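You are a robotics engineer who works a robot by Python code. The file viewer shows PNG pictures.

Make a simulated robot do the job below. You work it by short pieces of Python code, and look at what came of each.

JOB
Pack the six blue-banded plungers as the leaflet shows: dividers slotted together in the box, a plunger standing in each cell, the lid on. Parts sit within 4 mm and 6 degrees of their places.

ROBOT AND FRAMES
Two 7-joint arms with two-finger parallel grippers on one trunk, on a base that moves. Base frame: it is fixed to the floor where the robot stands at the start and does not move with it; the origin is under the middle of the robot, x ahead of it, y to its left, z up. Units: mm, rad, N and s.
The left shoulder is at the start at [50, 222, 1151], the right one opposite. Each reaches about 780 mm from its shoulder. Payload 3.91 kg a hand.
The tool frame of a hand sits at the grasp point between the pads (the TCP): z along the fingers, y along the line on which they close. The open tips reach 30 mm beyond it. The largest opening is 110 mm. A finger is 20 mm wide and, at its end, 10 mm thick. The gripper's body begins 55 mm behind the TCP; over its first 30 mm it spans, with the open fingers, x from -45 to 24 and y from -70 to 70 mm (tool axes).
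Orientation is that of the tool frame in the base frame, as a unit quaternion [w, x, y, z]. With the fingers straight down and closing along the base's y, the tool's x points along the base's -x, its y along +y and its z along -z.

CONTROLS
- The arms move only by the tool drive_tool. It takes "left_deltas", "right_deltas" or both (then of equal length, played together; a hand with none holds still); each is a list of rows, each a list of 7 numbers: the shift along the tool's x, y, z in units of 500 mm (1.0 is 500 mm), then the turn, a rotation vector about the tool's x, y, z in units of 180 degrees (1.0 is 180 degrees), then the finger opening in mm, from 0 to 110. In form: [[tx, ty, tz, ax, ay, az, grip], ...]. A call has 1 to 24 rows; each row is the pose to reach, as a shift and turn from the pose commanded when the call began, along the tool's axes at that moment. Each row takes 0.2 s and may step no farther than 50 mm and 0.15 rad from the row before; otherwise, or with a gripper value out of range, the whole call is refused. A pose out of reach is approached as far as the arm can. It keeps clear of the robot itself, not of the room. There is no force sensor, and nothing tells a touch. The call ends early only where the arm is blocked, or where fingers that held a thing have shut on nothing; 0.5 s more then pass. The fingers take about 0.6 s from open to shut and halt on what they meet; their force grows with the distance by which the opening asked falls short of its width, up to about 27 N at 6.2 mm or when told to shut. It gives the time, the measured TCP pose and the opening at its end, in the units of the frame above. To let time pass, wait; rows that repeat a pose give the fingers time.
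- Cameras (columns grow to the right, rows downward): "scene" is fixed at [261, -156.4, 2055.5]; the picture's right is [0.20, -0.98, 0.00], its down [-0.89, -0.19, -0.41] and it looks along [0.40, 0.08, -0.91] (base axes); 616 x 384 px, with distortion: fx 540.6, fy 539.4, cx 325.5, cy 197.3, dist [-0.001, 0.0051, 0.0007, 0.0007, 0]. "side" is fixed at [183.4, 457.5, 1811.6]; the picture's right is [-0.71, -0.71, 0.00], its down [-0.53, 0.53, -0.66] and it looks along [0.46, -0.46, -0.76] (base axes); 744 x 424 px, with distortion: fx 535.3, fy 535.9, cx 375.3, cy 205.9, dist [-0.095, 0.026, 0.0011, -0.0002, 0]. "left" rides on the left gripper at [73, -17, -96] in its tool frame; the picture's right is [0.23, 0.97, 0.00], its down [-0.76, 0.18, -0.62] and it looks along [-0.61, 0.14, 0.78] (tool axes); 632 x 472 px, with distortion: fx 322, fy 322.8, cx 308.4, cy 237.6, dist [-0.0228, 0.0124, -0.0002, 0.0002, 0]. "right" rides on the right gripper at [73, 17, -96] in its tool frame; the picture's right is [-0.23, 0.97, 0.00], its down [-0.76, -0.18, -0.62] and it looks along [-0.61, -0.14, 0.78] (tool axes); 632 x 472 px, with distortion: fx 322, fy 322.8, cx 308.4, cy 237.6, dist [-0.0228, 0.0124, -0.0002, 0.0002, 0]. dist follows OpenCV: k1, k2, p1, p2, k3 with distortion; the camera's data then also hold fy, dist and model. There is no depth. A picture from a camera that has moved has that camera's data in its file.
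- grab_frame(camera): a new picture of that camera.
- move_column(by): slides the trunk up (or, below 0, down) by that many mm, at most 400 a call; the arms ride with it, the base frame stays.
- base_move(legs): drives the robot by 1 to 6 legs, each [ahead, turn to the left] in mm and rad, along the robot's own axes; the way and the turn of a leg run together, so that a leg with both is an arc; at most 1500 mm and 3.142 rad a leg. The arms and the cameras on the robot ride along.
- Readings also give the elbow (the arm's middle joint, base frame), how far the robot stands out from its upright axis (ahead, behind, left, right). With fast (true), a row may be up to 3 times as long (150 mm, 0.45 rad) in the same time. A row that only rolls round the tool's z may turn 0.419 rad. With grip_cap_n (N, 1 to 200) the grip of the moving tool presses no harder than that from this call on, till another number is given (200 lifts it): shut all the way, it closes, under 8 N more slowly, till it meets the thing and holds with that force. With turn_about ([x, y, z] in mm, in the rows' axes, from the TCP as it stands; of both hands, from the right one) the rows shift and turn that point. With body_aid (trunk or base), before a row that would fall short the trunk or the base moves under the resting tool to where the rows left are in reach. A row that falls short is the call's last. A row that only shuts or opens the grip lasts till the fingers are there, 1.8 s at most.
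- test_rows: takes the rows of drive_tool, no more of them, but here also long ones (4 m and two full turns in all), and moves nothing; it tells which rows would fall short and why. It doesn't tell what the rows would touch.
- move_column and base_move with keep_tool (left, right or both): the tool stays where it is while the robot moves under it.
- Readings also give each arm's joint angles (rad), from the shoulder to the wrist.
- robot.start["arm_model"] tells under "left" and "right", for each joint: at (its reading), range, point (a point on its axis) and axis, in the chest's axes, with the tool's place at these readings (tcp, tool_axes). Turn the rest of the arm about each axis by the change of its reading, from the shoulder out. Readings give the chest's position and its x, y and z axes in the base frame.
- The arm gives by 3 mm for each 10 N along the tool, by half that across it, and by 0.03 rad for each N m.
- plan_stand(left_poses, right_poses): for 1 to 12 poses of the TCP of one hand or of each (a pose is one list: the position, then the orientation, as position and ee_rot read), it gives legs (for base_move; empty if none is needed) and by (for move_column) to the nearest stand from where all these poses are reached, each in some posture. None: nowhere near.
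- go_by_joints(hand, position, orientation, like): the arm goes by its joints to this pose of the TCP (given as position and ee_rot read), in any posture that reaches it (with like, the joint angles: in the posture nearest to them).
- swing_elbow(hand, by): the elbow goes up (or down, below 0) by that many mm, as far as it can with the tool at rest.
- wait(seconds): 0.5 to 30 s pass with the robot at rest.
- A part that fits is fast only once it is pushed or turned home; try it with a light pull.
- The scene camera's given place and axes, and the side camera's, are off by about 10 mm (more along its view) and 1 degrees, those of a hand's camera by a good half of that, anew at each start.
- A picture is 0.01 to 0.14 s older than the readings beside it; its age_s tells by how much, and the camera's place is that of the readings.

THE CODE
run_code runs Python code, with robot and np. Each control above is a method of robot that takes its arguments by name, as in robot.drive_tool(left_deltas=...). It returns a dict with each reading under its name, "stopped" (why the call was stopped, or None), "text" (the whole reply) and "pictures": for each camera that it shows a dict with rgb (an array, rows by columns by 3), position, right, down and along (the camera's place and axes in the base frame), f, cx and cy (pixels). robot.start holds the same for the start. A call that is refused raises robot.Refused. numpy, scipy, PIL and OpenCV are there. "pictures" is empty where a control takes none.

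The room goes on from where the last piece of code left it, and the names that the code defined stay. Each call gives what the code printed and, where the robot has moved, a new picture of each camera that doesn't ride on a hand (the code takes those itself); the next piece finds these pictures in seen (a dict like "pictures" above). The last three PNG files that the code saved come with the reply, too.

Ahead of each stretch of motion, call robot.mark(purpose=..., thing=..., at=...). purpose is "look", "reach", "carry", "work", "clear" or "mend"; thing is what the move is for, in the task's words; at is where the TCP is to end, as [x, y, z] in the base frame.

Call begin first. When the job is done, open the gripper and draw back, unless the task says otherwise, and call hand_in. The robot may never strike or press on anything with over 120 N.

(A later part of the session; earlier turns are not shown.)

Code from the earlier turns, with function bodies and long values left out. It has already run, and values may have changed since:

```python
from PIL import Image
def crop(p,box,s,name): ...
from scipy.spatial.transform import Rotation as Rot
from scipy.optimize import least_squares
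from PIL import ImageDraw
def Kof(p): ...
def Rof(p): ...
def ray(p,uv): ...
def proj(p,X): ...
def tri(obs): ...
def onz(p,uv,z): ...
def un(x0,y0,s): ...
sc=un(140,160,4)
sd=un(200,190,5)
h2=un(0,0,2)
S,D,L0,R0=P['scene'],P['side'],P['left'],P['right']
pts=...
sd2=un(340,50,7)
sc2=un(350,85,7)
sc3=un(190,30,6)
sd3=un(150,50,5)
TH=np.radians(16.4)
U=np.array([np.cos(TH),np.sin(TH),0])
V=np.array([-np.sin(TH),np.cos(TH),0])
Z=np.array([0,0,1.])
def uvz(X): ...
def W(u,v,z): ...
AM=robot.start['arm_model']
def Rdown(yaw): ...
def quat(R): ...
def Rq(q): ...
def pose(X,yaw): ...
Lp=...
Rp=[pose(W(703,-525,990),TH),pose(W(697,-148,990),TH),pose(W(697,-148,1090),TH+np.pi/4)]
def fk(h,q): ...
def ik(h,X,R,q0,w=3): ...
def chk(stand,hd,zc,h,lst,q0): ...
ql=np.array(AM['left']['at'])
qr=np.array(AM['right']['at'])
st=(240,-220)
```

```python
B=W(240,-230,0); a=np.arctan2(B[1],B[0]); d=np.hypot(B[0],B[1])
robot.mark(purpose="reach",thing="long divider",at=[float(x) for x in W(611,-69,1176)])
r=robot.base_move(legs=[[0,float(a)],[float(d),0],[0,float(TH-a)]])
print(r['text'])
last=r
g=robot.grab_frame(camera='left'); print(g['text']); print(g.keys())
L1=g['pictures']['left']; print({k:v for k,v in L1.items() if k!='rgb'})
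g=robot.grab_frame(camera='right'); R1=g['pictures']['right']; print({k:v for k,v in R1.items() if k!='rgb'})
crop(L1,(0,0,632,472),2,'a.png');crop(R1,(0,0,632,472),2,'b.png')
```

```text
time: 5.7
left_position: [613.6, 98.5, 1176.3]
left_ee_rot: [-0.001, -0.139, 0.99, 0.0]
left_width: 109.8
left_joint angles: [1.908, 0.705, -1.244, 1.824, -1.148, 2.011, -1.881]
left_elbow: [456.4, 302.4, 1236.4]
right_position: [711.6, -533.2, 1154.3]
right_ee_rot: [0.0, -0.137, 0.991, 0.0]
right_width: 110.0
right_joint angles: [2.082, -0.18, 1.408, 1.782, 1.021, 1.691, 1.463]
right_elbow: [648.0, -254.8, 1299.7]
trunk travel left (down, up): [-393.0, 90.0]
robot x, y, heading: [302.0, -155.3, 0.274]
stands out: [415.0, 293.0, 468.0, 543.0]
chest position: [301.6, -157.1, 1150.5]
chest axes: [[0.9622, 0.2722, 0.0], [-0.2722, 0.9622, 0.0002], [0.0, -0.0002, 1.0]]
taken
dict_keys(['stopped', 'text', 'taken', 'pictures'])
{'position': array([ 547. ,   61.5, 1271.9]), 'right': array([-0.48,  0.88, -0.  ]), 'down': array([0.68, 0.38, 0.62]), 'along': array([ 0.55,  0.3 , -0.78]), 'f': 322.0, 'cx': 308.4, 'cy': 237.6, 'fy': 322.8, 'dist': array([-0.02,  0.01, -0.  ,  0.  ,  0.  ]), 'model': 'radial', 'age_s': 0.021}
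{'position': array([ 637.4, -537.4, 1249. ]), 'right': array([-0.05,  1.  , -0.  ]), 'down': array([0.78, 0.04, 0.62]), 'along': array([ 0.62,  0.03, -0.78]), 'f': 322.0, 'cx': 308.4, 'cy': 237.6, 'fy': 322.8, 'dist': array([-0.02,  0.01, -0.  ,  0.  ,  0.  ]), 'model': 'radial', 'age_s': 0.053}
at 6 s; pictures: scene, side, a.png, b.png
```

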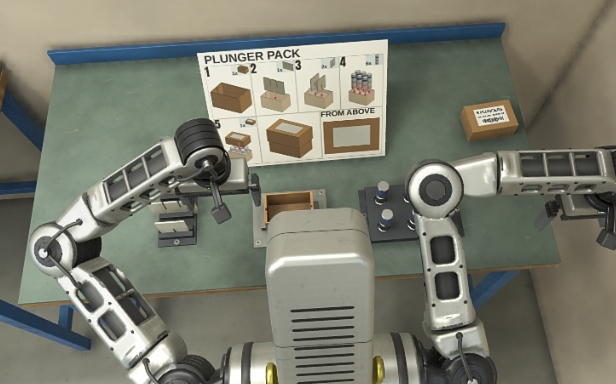

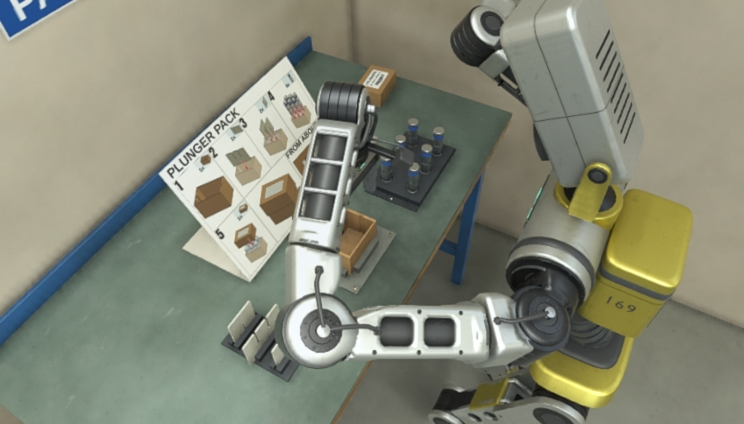

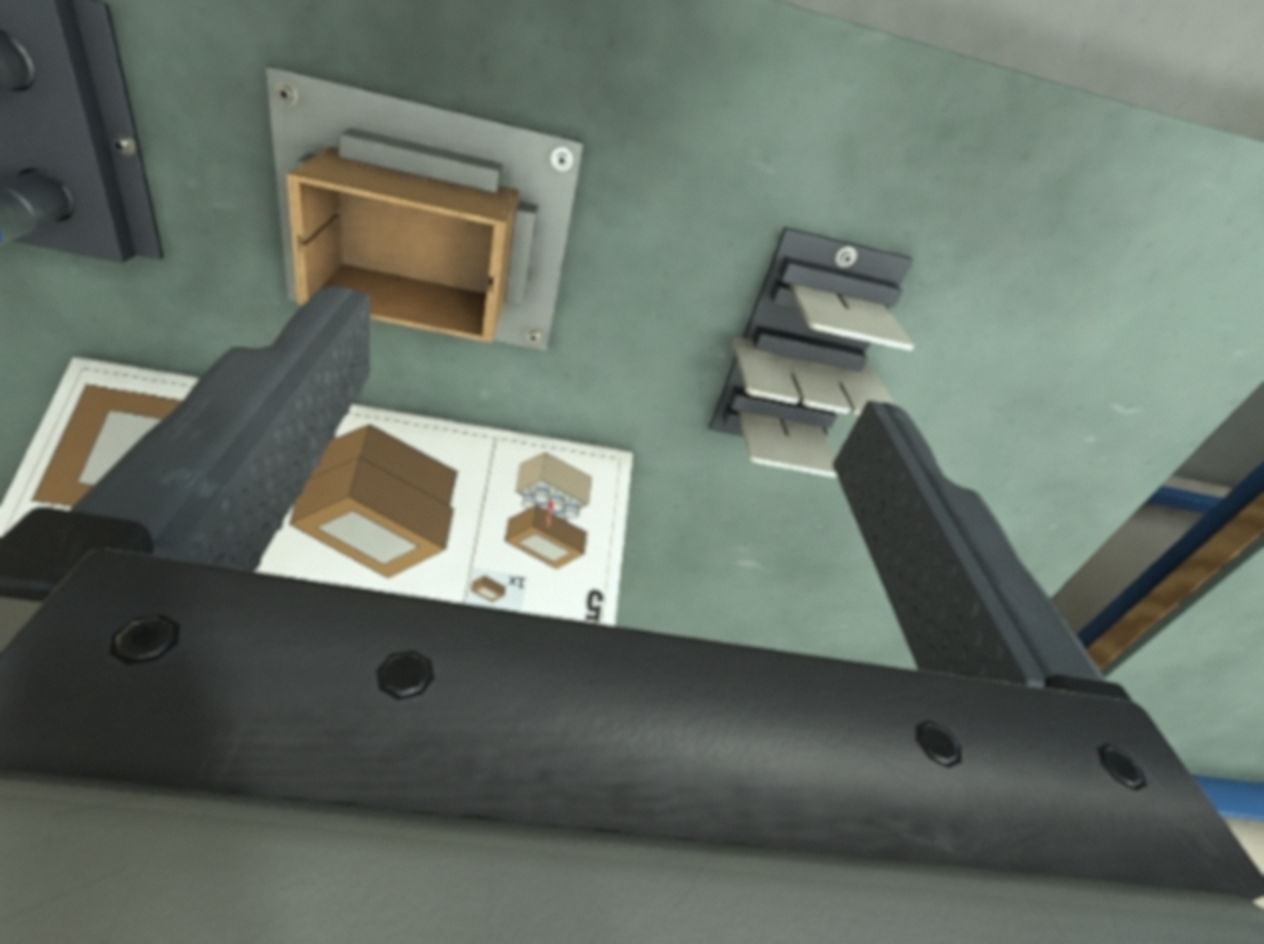

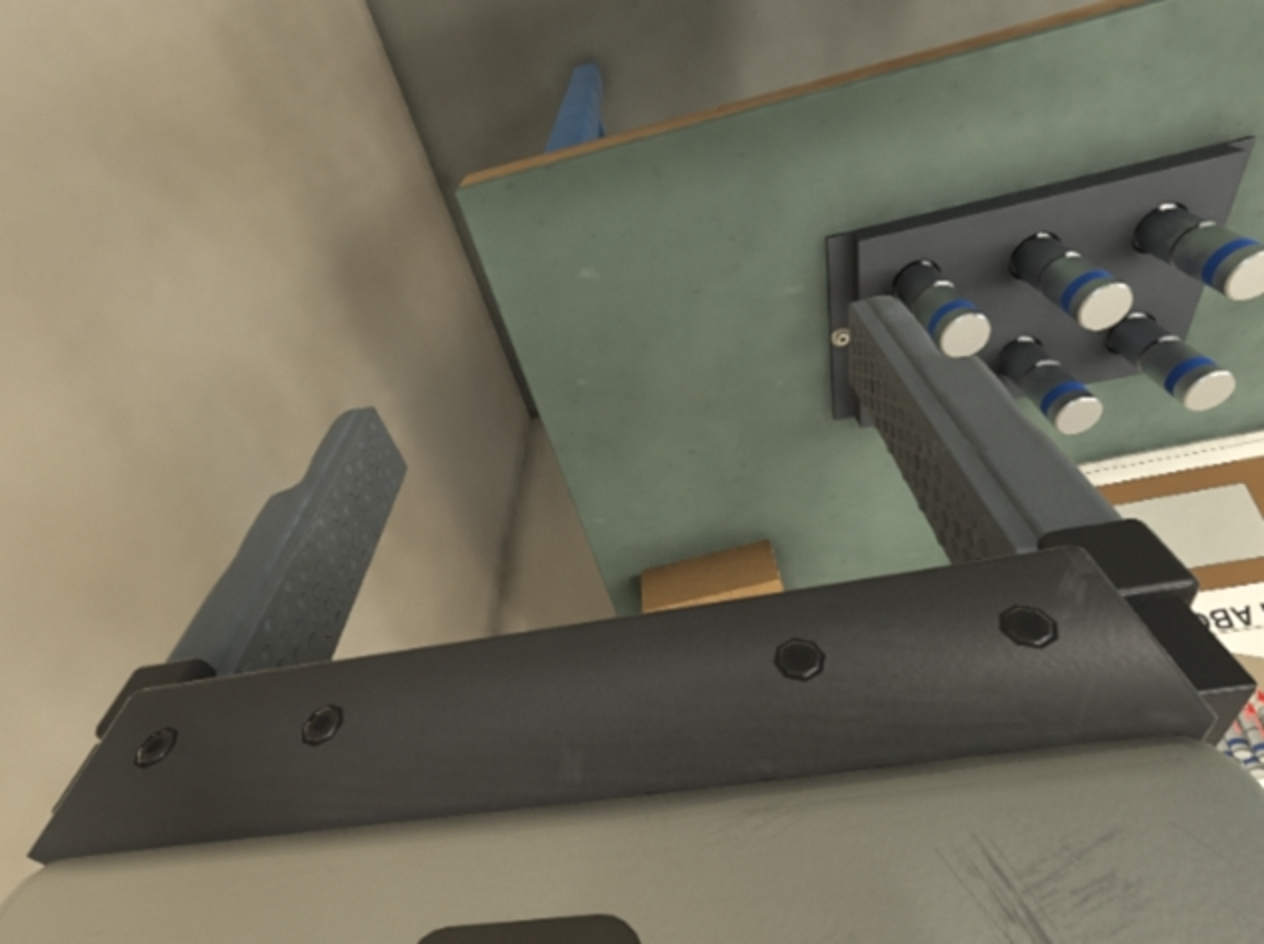

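```python
np.set_printoptions(precision=3,suppress=True,linewidth=160)
def tp(r,h): return np.array(r[h+'_position'],float),Rq(r[h+'_ee_rot'])
for p,rr,h in [(L0,robot.start,'left'),(L1,r,'left'),(R0,robot.start,'right'),(R1,r,'right')]:
    X,R=tp(rr,h); print(h,R.T@(p['position']-X),Rot.from_matrix(R.T@Rof(p)).as_rotvec(), rr[h+'_ee_rot'])
    Xf,Rf,_=fk(h,rr[h+'_joint angles']); Rc=np.array(rr['chest axes']).T
    print('   fk',Rc@Xf+rr['chest position']-X,Rot.from_matrix(Rc@Rf@R.T).as_rotvec())
r1=r
def over(p,box,s,name,pts3=[],segs=[],pts2=[]):
    im=Image.fromarray(p['rgb']).crop(box); im=im.resize((int(im.width*s),int(im.height*s)),Image.BICUBIC); dr=ImageDraw.Draw(im)
    f=lambda uv:((uv[0]-box[0]+.5)*s-.5,(uv[1]-box[1]+.5)*s-.5)
    for X in pts3:
        x,y=f(proj(p,X)[0]); dr.ellipse([x-3,y-3,x+3,y+3],outline=(255,0,0))
    for uv in pts2:
        x,y=f(uv); dr.ellipse([x-1,y-1,x+1,y+1],fill=(0,255,255))
    for A,B in segs:
        dr.line([f(uv) for uv in proj(p,np.linspace(A,B,8))],fill=(255,0,0))
    im.save(name)
X,R=tp(r,'left')
fs=[(X+R@np.array([x,y,30]),X+R@np.array([x,y,-30])) for x in(-10,10) for y in(-55,55)]
over(L1,(50,120,560,360),2.5,'a.png',segs=fs)
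crop(L1,(120,20,310,190),7,'b.png');crop(L1,(340,100,480,250),8,'c.png')
```

```text
left [ 76.172 -17.795 -96.4  ] [-0.566 -0.453  1.29 ] [0.0, -0.002, 1.0, 0.0]
   fk [ 0.763  0.45  -0.404] [ 0.     0.002 -0.004]
left [ 74.403 -17.203 -95.458] [-0.568 -0.454  1.289] [-0.001, -0.139, 0.99, 0.0]
   fk [-0.324  0.551 -0.327] [-0.    -0.002 -0.001]
right [ 72.9  15.1 -92.7] [-0.479 -0.604  1.723] [0.0, 0.0, 1.0, 0.0]
   fk [ 2.032 -0.03  -1.421] [0.    0.    0.001]
right [ 72.557  16.088 -94.7  ] [-0.477 -0.603  1.723] [0.0, -0.137, 0.991, 0.0]
   fk [ 0.974  0.301 -0.635] [-0.002 -0.     0.001]
at 6 s; pictures: a.png, b.png, c.png
```

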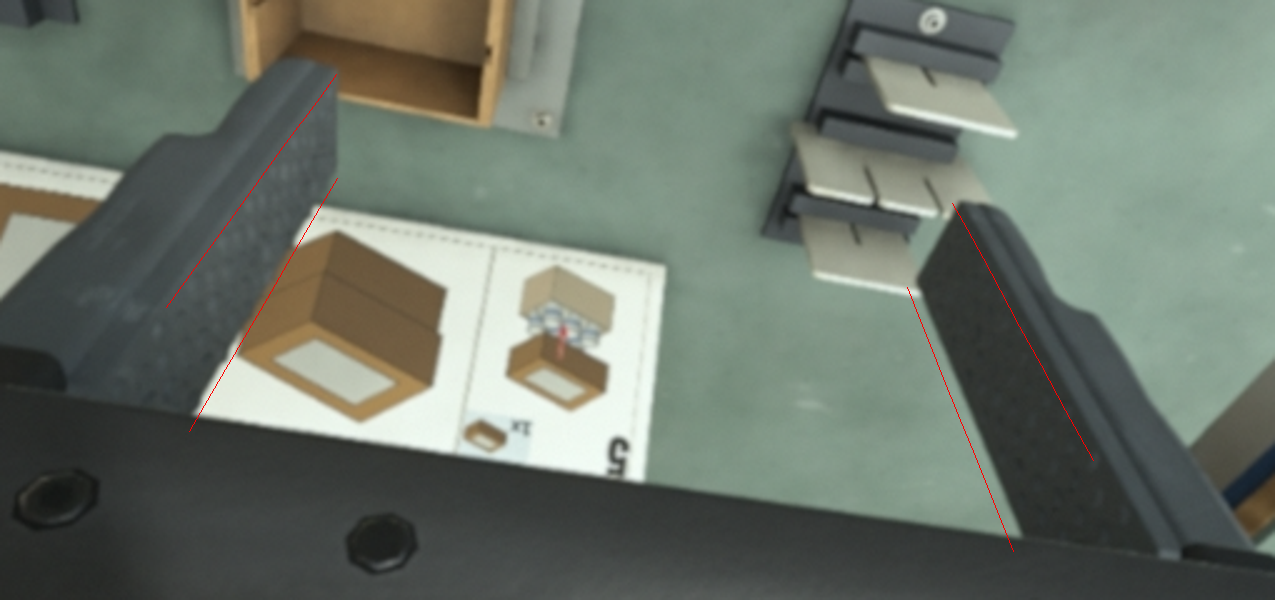

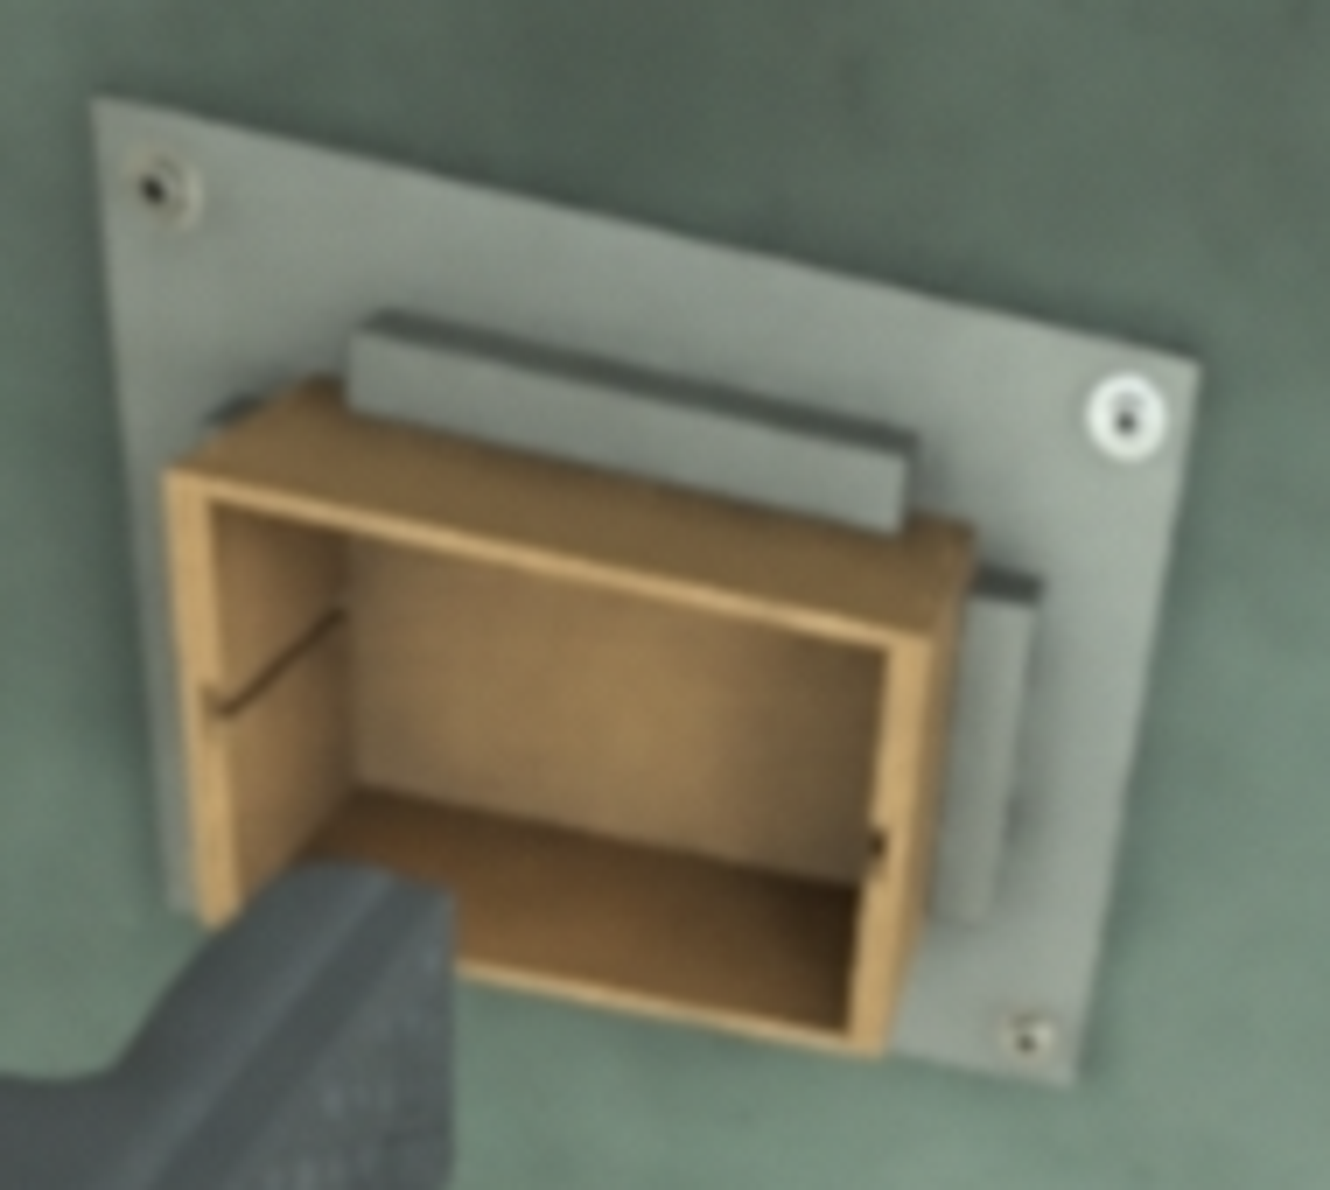

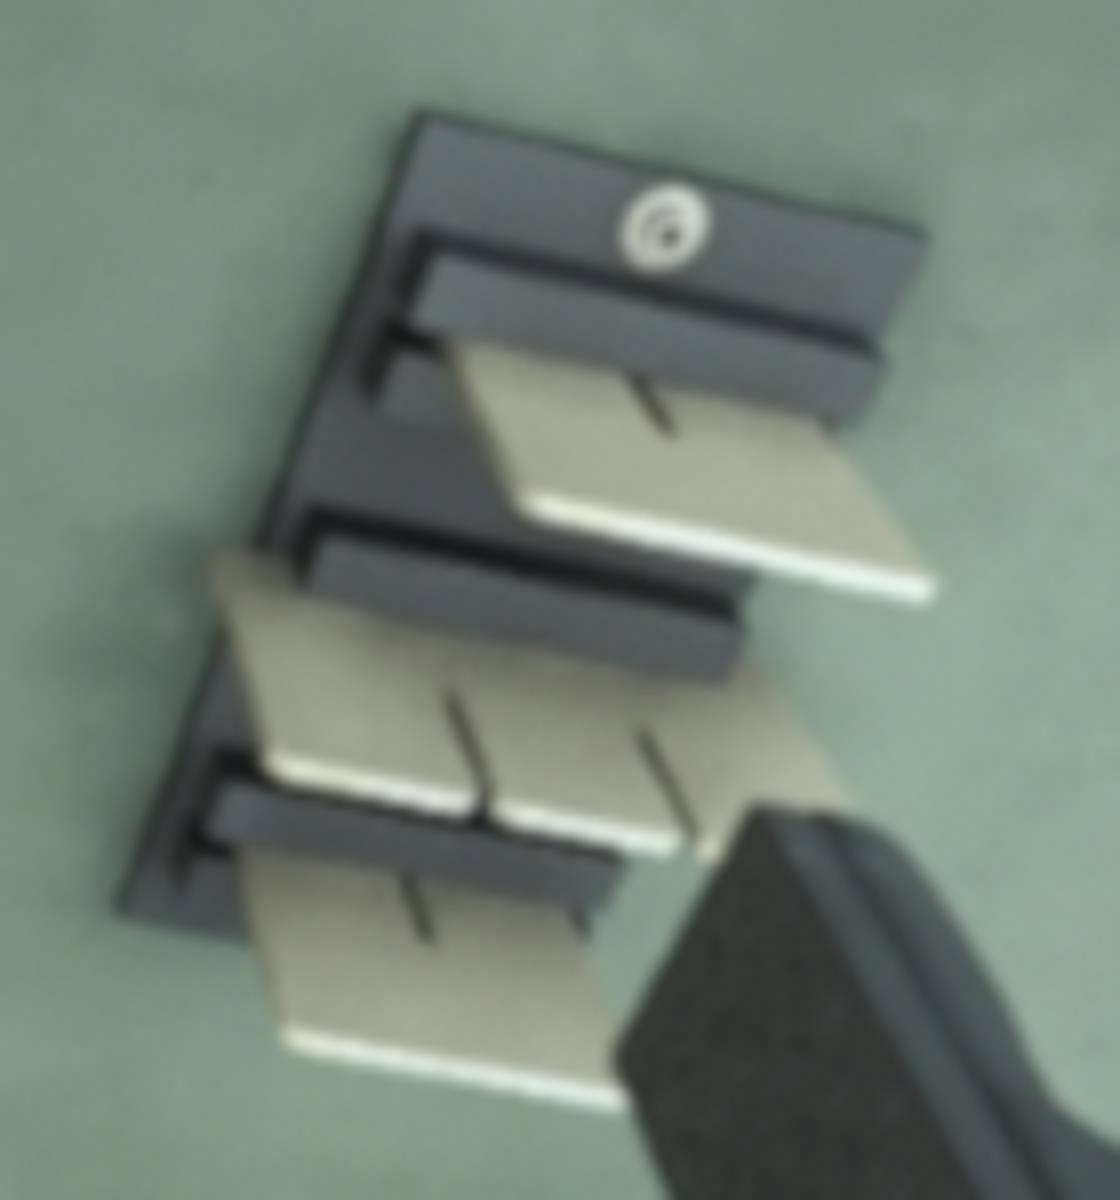

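```python
MNT={'left':(np.array([73.,-17,-96]),Rot.from_rotvec([-0.567,-0.4535,1.2895]).as_matrix()),
     'right':(np.array([73.,17,-96]),Rot.from_rotvec([-0.478,-0.6035,1.723]).as_matrix())}
def toolest(rr,p,h):
    X,R=tp(rr,h); Rc_=Rof(p)@MNT[h][1].T
    Xf,Rf,_=fk(h,rr[h+'_joint angles']); Rc=np.array(rr['chest axes']).T
    Rm=Rot.from_matrix([R,Rc_,Rc@Rf]).mean(weights=[1,1,.4]).as_matrix()
    Xc=p['position']-Rm@MNT[h][0]
    return (X+Xc+.4*(Rc@Xf+rr['chest position']))/2.4,Rm
VW={'S':dict(p=S,h=None),'D':dict(p=D,h=None)}
def addview(n,p,rr,h): VW[n]=dict(p=p,h=h,T=toolest(rr,p,h),r=rr)
addview('L0',L0,robot.start,'left');addview('R0',R0,robot.start,'right');addview('L1',L1,r1,'left');addview('R1',R1,r1,'right')
nm={id(S):'S',id(D):'D',id(L0):'L0',id(R0):'R0'}
OB={k:{nm[id(p)]:uv for p,uv in o} for k,o in pts.items()}
def ob(v,f,**kw):
    for k,uv in kw.items(): OB.setdefault(k,{})[v]=f(*uv)
ob('L1',un(120,20,7),screwNR=(159,187),screwNL=(1126,418),screwFL=(1027,1037),boxNR=(165,467),boxNL=(932,632),boxFL=(884,1056),plNR=(90,97),plNL=(1199,364),plFL=(1075,1084))
ob('L1',un(340,100,8),rackscrew=(666,228),nearR=(518,505),nearL=(937,592),longR=(266,763),farR=(283,1035))
ob('L1',h2,trayscrew=(124,146),leafBL=(633,451),leafBR=(74,358))
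ob('S',sc,plNR=(759,328),plNL=(457,351),plFL=(449,137)); ob('D',sd,plNR=(985,217),plNL=(786,521),plFL=(509,390)); ob('L0',h2,plNL=(453,453),plFL=(482,571)); ob('R0',h2,plNR=(1156,514))
ob('R1',h2,pNR=(965,334),pNM=(1105,306),pFR=(1079,414),pFM=(1209,390),trayscrew2=(840,338)); ob('S',sc2,trayscrew2=(749,871))
ob('R1',h2,tblNR=(457,191)); OB['tblNR']['S']=np.array([560.,262.5])
ob('R1',h2,lidNLb=(769,541))
def mkcam(p,X,R): 
    q=dict(p); q['position']=X; q['right'],q['down'],q['along']=R.T; return q
def rv(v): return Rot.from_rotvec(v).as_matrix()
def BA(verbose=True):
    names=[k for k in OB if len(OB[k])>1]; vs=list(VW)
    x0=np.r_[np.zeros(12+6*len(vs)),np.concatenate([tri([(VW[v]['p'],uv) for v,uv in OB[k].items()])[0] for k in names])]
    def cams(x):
        out={}
        for i,v in enumerate(vs):
            e=x[12+6*i:18+6*i]; w=VW[v]
            if w['h'] is None: out[v]=mkcam(w['p'],w['p']['position']+e[:3]*10,rv(e[3:]*.015)@Rof(w['p']))
            else:
                m=x[:6] if w['h']=='left' else x[6:12]; X,R=w['T']; X=X+e[:3]*.7; R=rv(e[3:]*.0012)@R
                out[v]=mkcam(w['p'],X+R@(MNT[w['h']][0]+m[:3]*4),R@rv(m[3:]*.008)@MNT[w['h']][1])
        return out
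    n0=12+6*len(vs)
    idx={v:[i for i,k in enumerate(names) if v in OB[k]] for v in vs}
    uvs={v:np.array([OB[names[i]][v] for i in idx[v]]) for v in vs}
    def f(x):
        C=cams(x); Xs=x[n0:].reshape(-1,3)
        return np.concatenate([x[:n0]]+[((proj(C[v],Xs[idx[v]])-uvs[v])/.4).ravel() for v in vs if idx[v]])
    s=least_squares(f,x0,loss='soft_l1',f_scale=2); x=s.x; cov=np.linalg.inv(s.jac.T@s.jac); sg=np.sqrt(np.diag(cov))
    C=cams(x); PT={k:x[n0+3*i:n0+3*i+3] for i,k in enumerate(names)}
    if verbose:
        print('L',x[:3]*4,x[3:6]*.008,sg[:3]*4,sg[3:6]*.008);print('R',x[6:9]*4,x[9:12]*.008,sg[6:9]*4,sg[9:12]*.008)
        for i,k in enumerate(names): print(k,uvz(PT[k]).round(1),sg[n0+3*i:n0+3*i+3].round(1),{v:round(float(np.linalg.norm(proj(C[v],PT[k])[0]-uv)),1) for v,uv in OB[k].items()})
    return C,PT,x
CAM,PT,xba=BA()
```

```text
L [1.118 0.612 2.582] [-0.003 -0.005  0.   ] [2.639 3.019 3.448] [0.005 0.004 0.004]
R [-2.152 -2.871 -5.711] [-0.036  0.014  0.009] [3.362 3.956 4.048] [0.009 0.006 0.005]
screwFL [ 755.9 -106.4  857.5] [3.1 3.5 4.9] {'S': 0.2, 'D': 0.2, 'L0': 0.2, 'L1': 0.2}
screwNL [ 639.1 -106.3  856.7] [3.  3.6 4.6] {'S': 0.5, 'D': 0.2, 'L0': 0.7, 'L1': 0.1}
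screwNR [ 637.5 -261.   861.8] [3.2 4.  4.7] {'S': 0.1, 'D': 0.6, 'R0': 0.2, 'L1': 0.2}
boxFL [ 730.7 -128.2  923.4] [3.1 3.4 4.7] {'S': 0.4, 'D': 0.3, 'L1': 0.4}
boxNL [ 659.5 -128.4  922.2] [2.9 3.4 4.5] {'S': 0.7, 'D': 0.6, 'L0': 0.2, 'L1': 0.4}
boxNR [ 660.3 -239.   921. ] [3.1 3.7 4.4] {'S': 0.1, 'D': 0.2, 'L0': 1.8, 'L1': 0.5}
boxFR [ 732.1 -239.3  920.5] [3.3 3.6 4.7] {'S': 0.1, 'D': 0.1}
rackscrew [656.4  83.6 855.9] [2.9 3.3 5. ] {'S': 0.4, 'D': 0.7, 'L0': 1.1, 'L1': 0.3}
longL [727.7 135.4 927.6] [2.9 3.  5. ] {'S': 0.1, 'D': 0.3, 'L0': 0.3}
longR [728.2  29.7 926.2] [2.9 3.1 4.7] {'S': 0.5, 'D': 0.5, 'L0': 0.7, 'L1': 0.3}
nearL [677.7 115.2 928.7] [2.8 3.1 4.7] {'S': 0.4, 'D': 0.3, 'L0': 0.2, 'L1': 0.1}
nearR [678.8  50.  927.1] [2.8 3.1 4.6] {'S': 0.2, 'D': 0.3, 'L0': 0.2, 'L1': 0.2}
farL [776.3 114.3 928.3] [3.  3.  5.1] {'S': 0.3, 'D': 0.2, 'L0': 0.3}
farR [777.5  50.1 926.3] [2.9 3.1 4.8] {'S': 0.3, 'D': 0.1, 'L1': 0.1}
pFL [ 720.3 -400.1  945. ] [3.6 4.  4.7] {'S': 0.1, 'D': 0.1}
pFM [ 698.4 -436.6  979.8] [3.3 4.2 4. ] {'S': 11.0, 'D': 2.4, 'R1': 1.2}
pFR [ 694.6 -501.7  981.8] [3.6 4.3 4.2] {'S': 11.7, 'D': 3.5, 'R1': 1.6}
pNL [ 651.3 -400.1  944.4] [3.5 4.1 4.6] {'S': 0.1, 'D': 0.1}
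pNM [ 656.5 -471.6  941. ] [3.3 4.1 4.1] {'S': 1.9, 'D': 1.7, 'R1': 1.2}
pNR [ 655.5 -542.5  938.9] [3.4 4.1 4.3] {'S': 1.7, 'D': 0.8, 'R1': 0.7}
trayscrew [ 687.  -358.4  856.6] [3.5 4.1 4.7] {'S': 0.2, 'D': 0.1, 'L1': 0.1}
lidFL [ 948.4 -642.1  897.4] [5.1 4.7 5.9] {'S': 0.1, 'D': 0.1}
lidNL [ 868.7 -647.8  900.3] [4.8 4.7 5.7] {'S': 0.1, 'D': 0.1}
lidNR [ 885.4 -769.5  895.4] [5.5 5.2 6.4] {'S': 0.1, 'D': 0.1}
lidFR [ 961.2 -759.8  896.9] [5.8 5.1 6.5] {'S': 0.1, 'D': 0.2}
lidNLb [ 873.8 -652.6  846.3] [4.4 4.6 5. ] {'S': 0.1, 'D': 0.3, 'R1': 0.2}
leafTL [ 988.1  -12.2 1115.2] [3.6 2.9 4.9] {'S': 0.1, 'D': 0.1}
leafTR [ 993.  -427.  1115.1] [4.4 3.7 4.8] {'S': 0.5, 'D': 0.5}
leafBL [841.7 -14.6 853.7] [3.3 3.4 5.2] {'S': 0.2, 'D': 0.5, 'L1': 0.3}
leafBR [ 846.1 -430.4  855.4] [4.  4.1 5. ] {'S': 0.0, 'D': 0.1, 'L1': 0.0}
plNR [ 627.7 -272.3  857.2] [3.2 4.  4.7] {'L1': 0.2, 'S': 0.5, 'D': 0.3, 'R0': 0.1}
plNL [628.3 -95.9 855.2] [3.  3.6 4.6] {'L1': 0.3, 'S': 0.2, 'D': 0.1, 'L0': 0.3}
plFL [763.8 -95.9 858. ] [3.2 3.5 4.9] {'L1': 0.2, 'S': 0.2, 'D': 0.6, 'L0': 1.2}
trayscrew2 [ 688.8 -585.2  853. ] [3.8 4.5 5.1] {'R1': 0.4, 'S': 0.9}
tblNR [ 536.1 -802.9  843.9] [ 5.3  6.  13.2] {'R1': 0.1, 'S': 0.3}
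at 6 s; pictures: none, as the robot has not moved
```

```python
del OB['pFR']['R1']; ob('R1',h2,pFM=(1079,414),pFL=(1209,390))
CAM,PT,xba=BA()
```

```text
L [-0.49  -3.158  3.702] [-0.001 -0.004 -0.003] [2.549 2.946 3.385] [0.005 0.004 0.003]
R [ 0.38   1.918 -4.339] [-0.007 -0.001  0.007] [3.184 3.698 3.611] [0.006 0.005 0.004]
screwFL [ 760.4 -111.1  851.1] [2.9 3.2 4.6] {'S': 0.2, 'D': 0.3, 'L0': 0.3, 'L1': 0.2}
screwNL [ 642.1 -111.3  850.5] [2.8 3.3 4.4] {'S': 0.5, 'D': 0.2, 'L0': 0.6, 'L1': 0.1}
screwNR [ 641.  -268.1  855.4] [2.9 3.5 4.4] {'S': 0.1, 'D': 0.5, 'R0': 0.1, 'L1': 0.2}
boxFL [ 735.3 -133.2  917.4] [2.9 3.1 4.5] {'S': 0.6, 'D': 0.3, 'L1': 0.4}
boxNL [ 663.1 -133.5  916.5] [2.7 3.2 4.2] {'S': 1.0, 'D': 0.6, 'L0': 0.2, 'L1': 0.5}
boxNR [ 664.3 -245.8  915.2] [2.8 3.3 4.2] {'S': 0.1, 'D': 0.2, 'L0': 2.0, 'L1': 0.5}
boxFR [ 737.  -245.9  914.6] [3.  3.3 4.5] {'S': 0.1, 'D': 0.1}
rackscrew [659.2  81.  849.4] [2.8 3.1 4.7] {'S': 0.3, 'D': 0.7, 'L0': 1.1, 'L1': 0.3}
longL [731.4 133.7 921.6] [2.8 2.9 4.7] {'S': 0.1, 'D': 0.3, 'L0': 0.3}
longR [732.1  26.7 920.4] [2.7 3.  4.4] {'S': 0.5, 'D': 0.6, 'L0': 0.7, 'L1': 0.2}
nearL [680.8 113.1 922.9] [2.7 2.9 4.4] {'S': 0.3, 'D': 0.3, 'L0': 0.3, 'L1': 0.2}
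nearR [682.   47.2 921.4] [2.7 2.9 4.3] {'S': 0.1, 'D': 0.3, 'L0': 0.2, 'L1': 0.1}
farL [780.6 112.5 922.4] [2.8 2.9 4.7] {'S': 0.2, 'D': 0.2, 'L0': 0.2}
farR [781.9  47.5 920.5] [2.8 3.  4.6] {'S': 0.3, 'D': 0.1, 'L1': 0.1}
pFL [ 725.7 -408.9  939.7] [3.  3.5 4. ] {'S': 0.2, 'D': 0.0, 'R1': 0.1}
pFM [ 725.1 -478.5  939.6] [3.1 3.6 4. ] {'S': 0.1, 'D': 0.2, 'R1': 0.1}
pFR [ 724.7 -547.8  941.1] [3.6 3.9 4.7] {'S': 0.0, 'D': 0.0}
pNL [ 655.7 -409.   939.2] [3.2 3.6 4.4] {'S': 0.1, 'D': 0.1}
pNM [ 655.6 -478.4  940.2] [3.  3.6 4. ] {'S': 0.2, 'D': 0.1, 'R1': 0.1}
pNR [ 655.2 -548.1  939.2] [3.2 3.7 4.1] {'S': 0.1, 'D': 0.4, 'R1': 0.2}
trayscrew [ 691.1 -366.1  851.2] [3.2 3.7 4.5] {'S': 0.1, 'D': 0.2, 'L1': 0.1}
lidFL [ 953.7 -649.3  895.8] [4.7 4.2 5.6] {'S': 0.1, 'D': 0.1}
lidNL [ 873.8 -655.7  898.5] [4.4 4.3 5.5] {'S': 0.1, 'D': 0.1}
lidNR [ 889.8 -776.8  895.3] [5.  4.7 6. ] {'S': 0.1, 'D': 0.1}
lidFR [ 965.9 -766.6  896.8] [5.3 4.7 6.1] {'S': 0.1, 'D': 0.1}
lidNLb [ 877.4 -658.5  847.5] [4.  4.2 4.8] {'S': 0.2, 'D': 0.1, 'R1': 0.1}
leafTL [ 996.7  -15.2 1109.9] [3.3 2.9 4.7] {'S': 0.0, 'D': 0.0}
leafTR [1001.6 -435.  1111.4] [3.9 3.5 4.5] {'S': 0.4, 'D': 0.4}
leafBL [846.6 -17.8 847.7] [3.  3.2 4.9] {'S': 0.1, 'D': 0.5, 'L1': 0.3}
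leafBR [ 851.3 -437.5  851.3] [3.7 3.8 4.8] {'S': 0.0, 'D': 0.0, 'L1': 0.0}
plNR [ 631.1 -279.4  851.1] [3.  3.6 4.4] {'L1': 0.2, 'S': 0.4, 'D': 0.3, 'R0': 0.1}
plNL [ 631.3 -100.8  848.9] [2.8 3.3 4.3] {'L1': 0.2, 'S': 0.2, 'D': 0.1, 'L0': 0.2}
plFL [ 768.3 -100.4  851.7] [2.9 3.2 4.7] {'L1': 0.2, 'S': 0.2, 'D': 0.5, 'L0': 1.1}
trayscrew2 [ 689.5 -592.3  854.5] [3.5 4.  4.9] {'R1': 0.1, 'S': 0.3}
tblNR [ 537.9 -808.4  851.7] [ 5.2  5.6 13.2] {'R1': 0.0, 'S': 0.0}
at 6 s; pictures: none, as the robot has not moved
```

```python
from scipy.spatial.transform import Slerp
CMD={'left':[*VW['L1']['T'],110.],'right':[*VW['R1']['T'],110.]}
LOG=[]
def Rd(yawdeg): return Rdown(TH+np.radians(yawdeg))
def plan(h,wps,step=42,astep=.135,n=None,blend=25,ease=.35):
    # wps: list of (X,R,grip); None keeps the former. Corners are rounded.
    K=[tuple(CMD[h])]
    for X,R,g in wps: K.append((K[-1][0] if X is None else np.array(X,float),K[-1][1] if R is None else R,K[-1][2] if g is None else g))
    Ls=[max(np.linalg.norm(b[0]-a[0]),Rot.from_matrix(b[1]@a[1].T).magnitude()*step/astep,1e-3) for a,b in zip(K,K[1:])]
    s=np.r_[0,np.cumsum(Ls)]; M=600; t=np.linspace(0,s[-1],M)
    X0,R0_,g0=K[0]
    rvs=[np.zeros(3)]
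    for k in K[1:]: rvs.append(Rot.from_matrix(R0_.T@k[1]).as_rotvec())
    Y=np.array([np.r_[R0_.T@(k[0]-X0),rvs[i],k[2]] for i,k in enumerate(K)])
    Yd=np.stack([np.interp(t,s,Y[:,j]) for j in range(7)],1)
    for i in range(1,len(K)-1):
        b=min(blend,Ls[i-1]/2,Ls[i]/2); m=np.abs(t-s[i])<b
        if b<1: continue
        A=np.array([np.interp(s[i]-b,s,Y[:,j]) for j in range(7)]);Bq=np.array([np.interp(s[i]+b,s,Y[:,j]) for j in range(7)])
        w=((t[m]-s[i]+b)/(2*b))[:,None]; Yd[m]=(1-w)**2*A+2*w*(1-w)*Y[i]+w**2*Bq
    if n is None: n=int(min(24,max(2,np.ceil(s[-1]/step*(1+ease)))))
    x=np.arange(1,n+1)/n; ss=(x-ease*np.sin(2*np.pi*x)/(2*np.pi))*s[-1]
    rows=np.stack([np.interp(ss,t,Yd[:,j]) for j in range(7)],1)
    rows[:,:3]/=500; rows[:,3:6]/=np.pi; rows[:,6]=np.clip(rows[:,6],0,110)
    return rows.tolist(),K[-1]
def report(rr,h):
    X,R=tp(rr,h); C=CMD[h]
    print(h,'t',rr['time'],'cmd',uvz(C[0]).round(1),'meas-cmd',uvz(X-C[0]).round(1),'rot',(uvz(Rot.from_matrix(R@C[1].T).as_rotvec())*1000).round(1),'w',rr[h+'_width'],'q',rr[h+'_joint angles'],'elb',uvz(rr[h+'_elbow']).round(),'chest z',rr['chest position'][2],'stopped',rr['stopped'])
def go(h,wps,test=False,kw={},**k):
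    global last
    rows,E=plan(h,wps,**k)
    if test: print(len(rows),robot.test_rows(**{h+'_deltas':rows})['text']); return
    rr=robot.drive_tool(**{h+'_deltas':rows},**kw); last=rr
    CMD[h]=list(E); LOG.append((h,E,rr)); report(rr,h)
    if rr['stopped']: print(rr['text']); raise RuntimeError('stopped')
    return rr
def grip(h,g,n=1,**kw):
    global last
    rr=robot.drive_tool(**{h+'_deltas':[[0,0,0,0,0,0,g]]*n},**kw); last=rr; CMD[h][2]=g; LOG.append((h,tuple(CMD[h]),rr)); report(rr,h); return rr
def shot(h,N=6):
    ps=[robot.grab_frame(camera=h)['pictures'][h] for i in range(N)]
    p=dict(ps[-1]); p['f32']=np.mean([q['rgb'].astype(np.float32) for q in ps[1:]],0); p['rgb']=p['f32'].round().astype(np.uint8); p['allpos']=np.array([q['position'] for q in ps]); return p
def mark(pu,th,X): robot.mark(purpose=pu,thing=th,at=[float(x) for x in X])
wp=[(W(732,80,1005),Rd(90),36)]
go('left',wp,test=True)
```

```text
16 every row is in reach
at 6 s; pictures: scene, side
```

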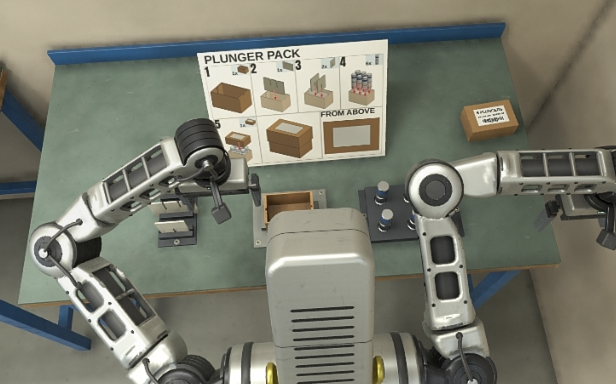

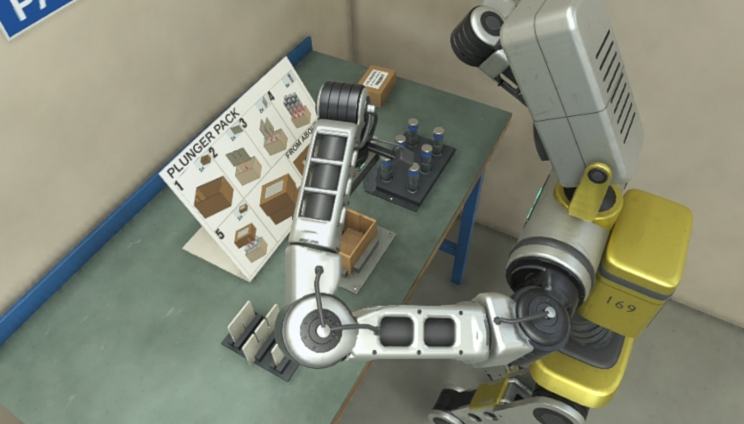

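```python
L1=shot('left'); VW['L1']['p']=L1; print(L1['allpos'])
R1=shot('right'); VW['R1']['p']=R1
mark('reach','long divider',W(732,80,933))
r=go('left',wp)
L2=shot('left'); addview('L2',L2,r,'left'); print(uvz(VW['L2']['T'][0]))
def camof(v,m=None):
    w=VW[v]; X,R=w['T']; m=(xba[:6] if w['h']=='left' else xba[6:12]) if m is None else m
    return mkcam(w['p'],X+R@(MNT[w['h']][0]+m[:3]*4),R@rv(m[3:]*.008)@MNT[w['h']][1])
over(camof('L2'),(0,0,632,472),2,'a.png',pts3=[PT[k] for k in PT if k[:3] in('lon','nea','far','rac','scr','plN','plF')])
crop(L2,(160,30,480,270),4,'b.png')
```

```text
[[ 547.    61.5 1271.9]
 [ 547.    61.5 1271.9]
 [ 547.    61.5 1271.9]
 [ 547.    61.5 1271.9]
 [ 547.    61.5 1271.9]
 [ 547.    61.5 1271.9]]
left t 9.4 cmd [ 732.   80. 1005.] meas-cmd [ 1.5 -0.   1.2] rot [-3.2 -2.4 -2.4] w 35.9 q [1.819, 0.97, -1.78, 1.543, -1.431, 1.567, -1.005] elb [ 478.  218. 1192.] chest z 1151.5 stopped None
[ 732.693   80.486 1005.618]
at 9 s; pictures: scene, side, a.png, b.png
```

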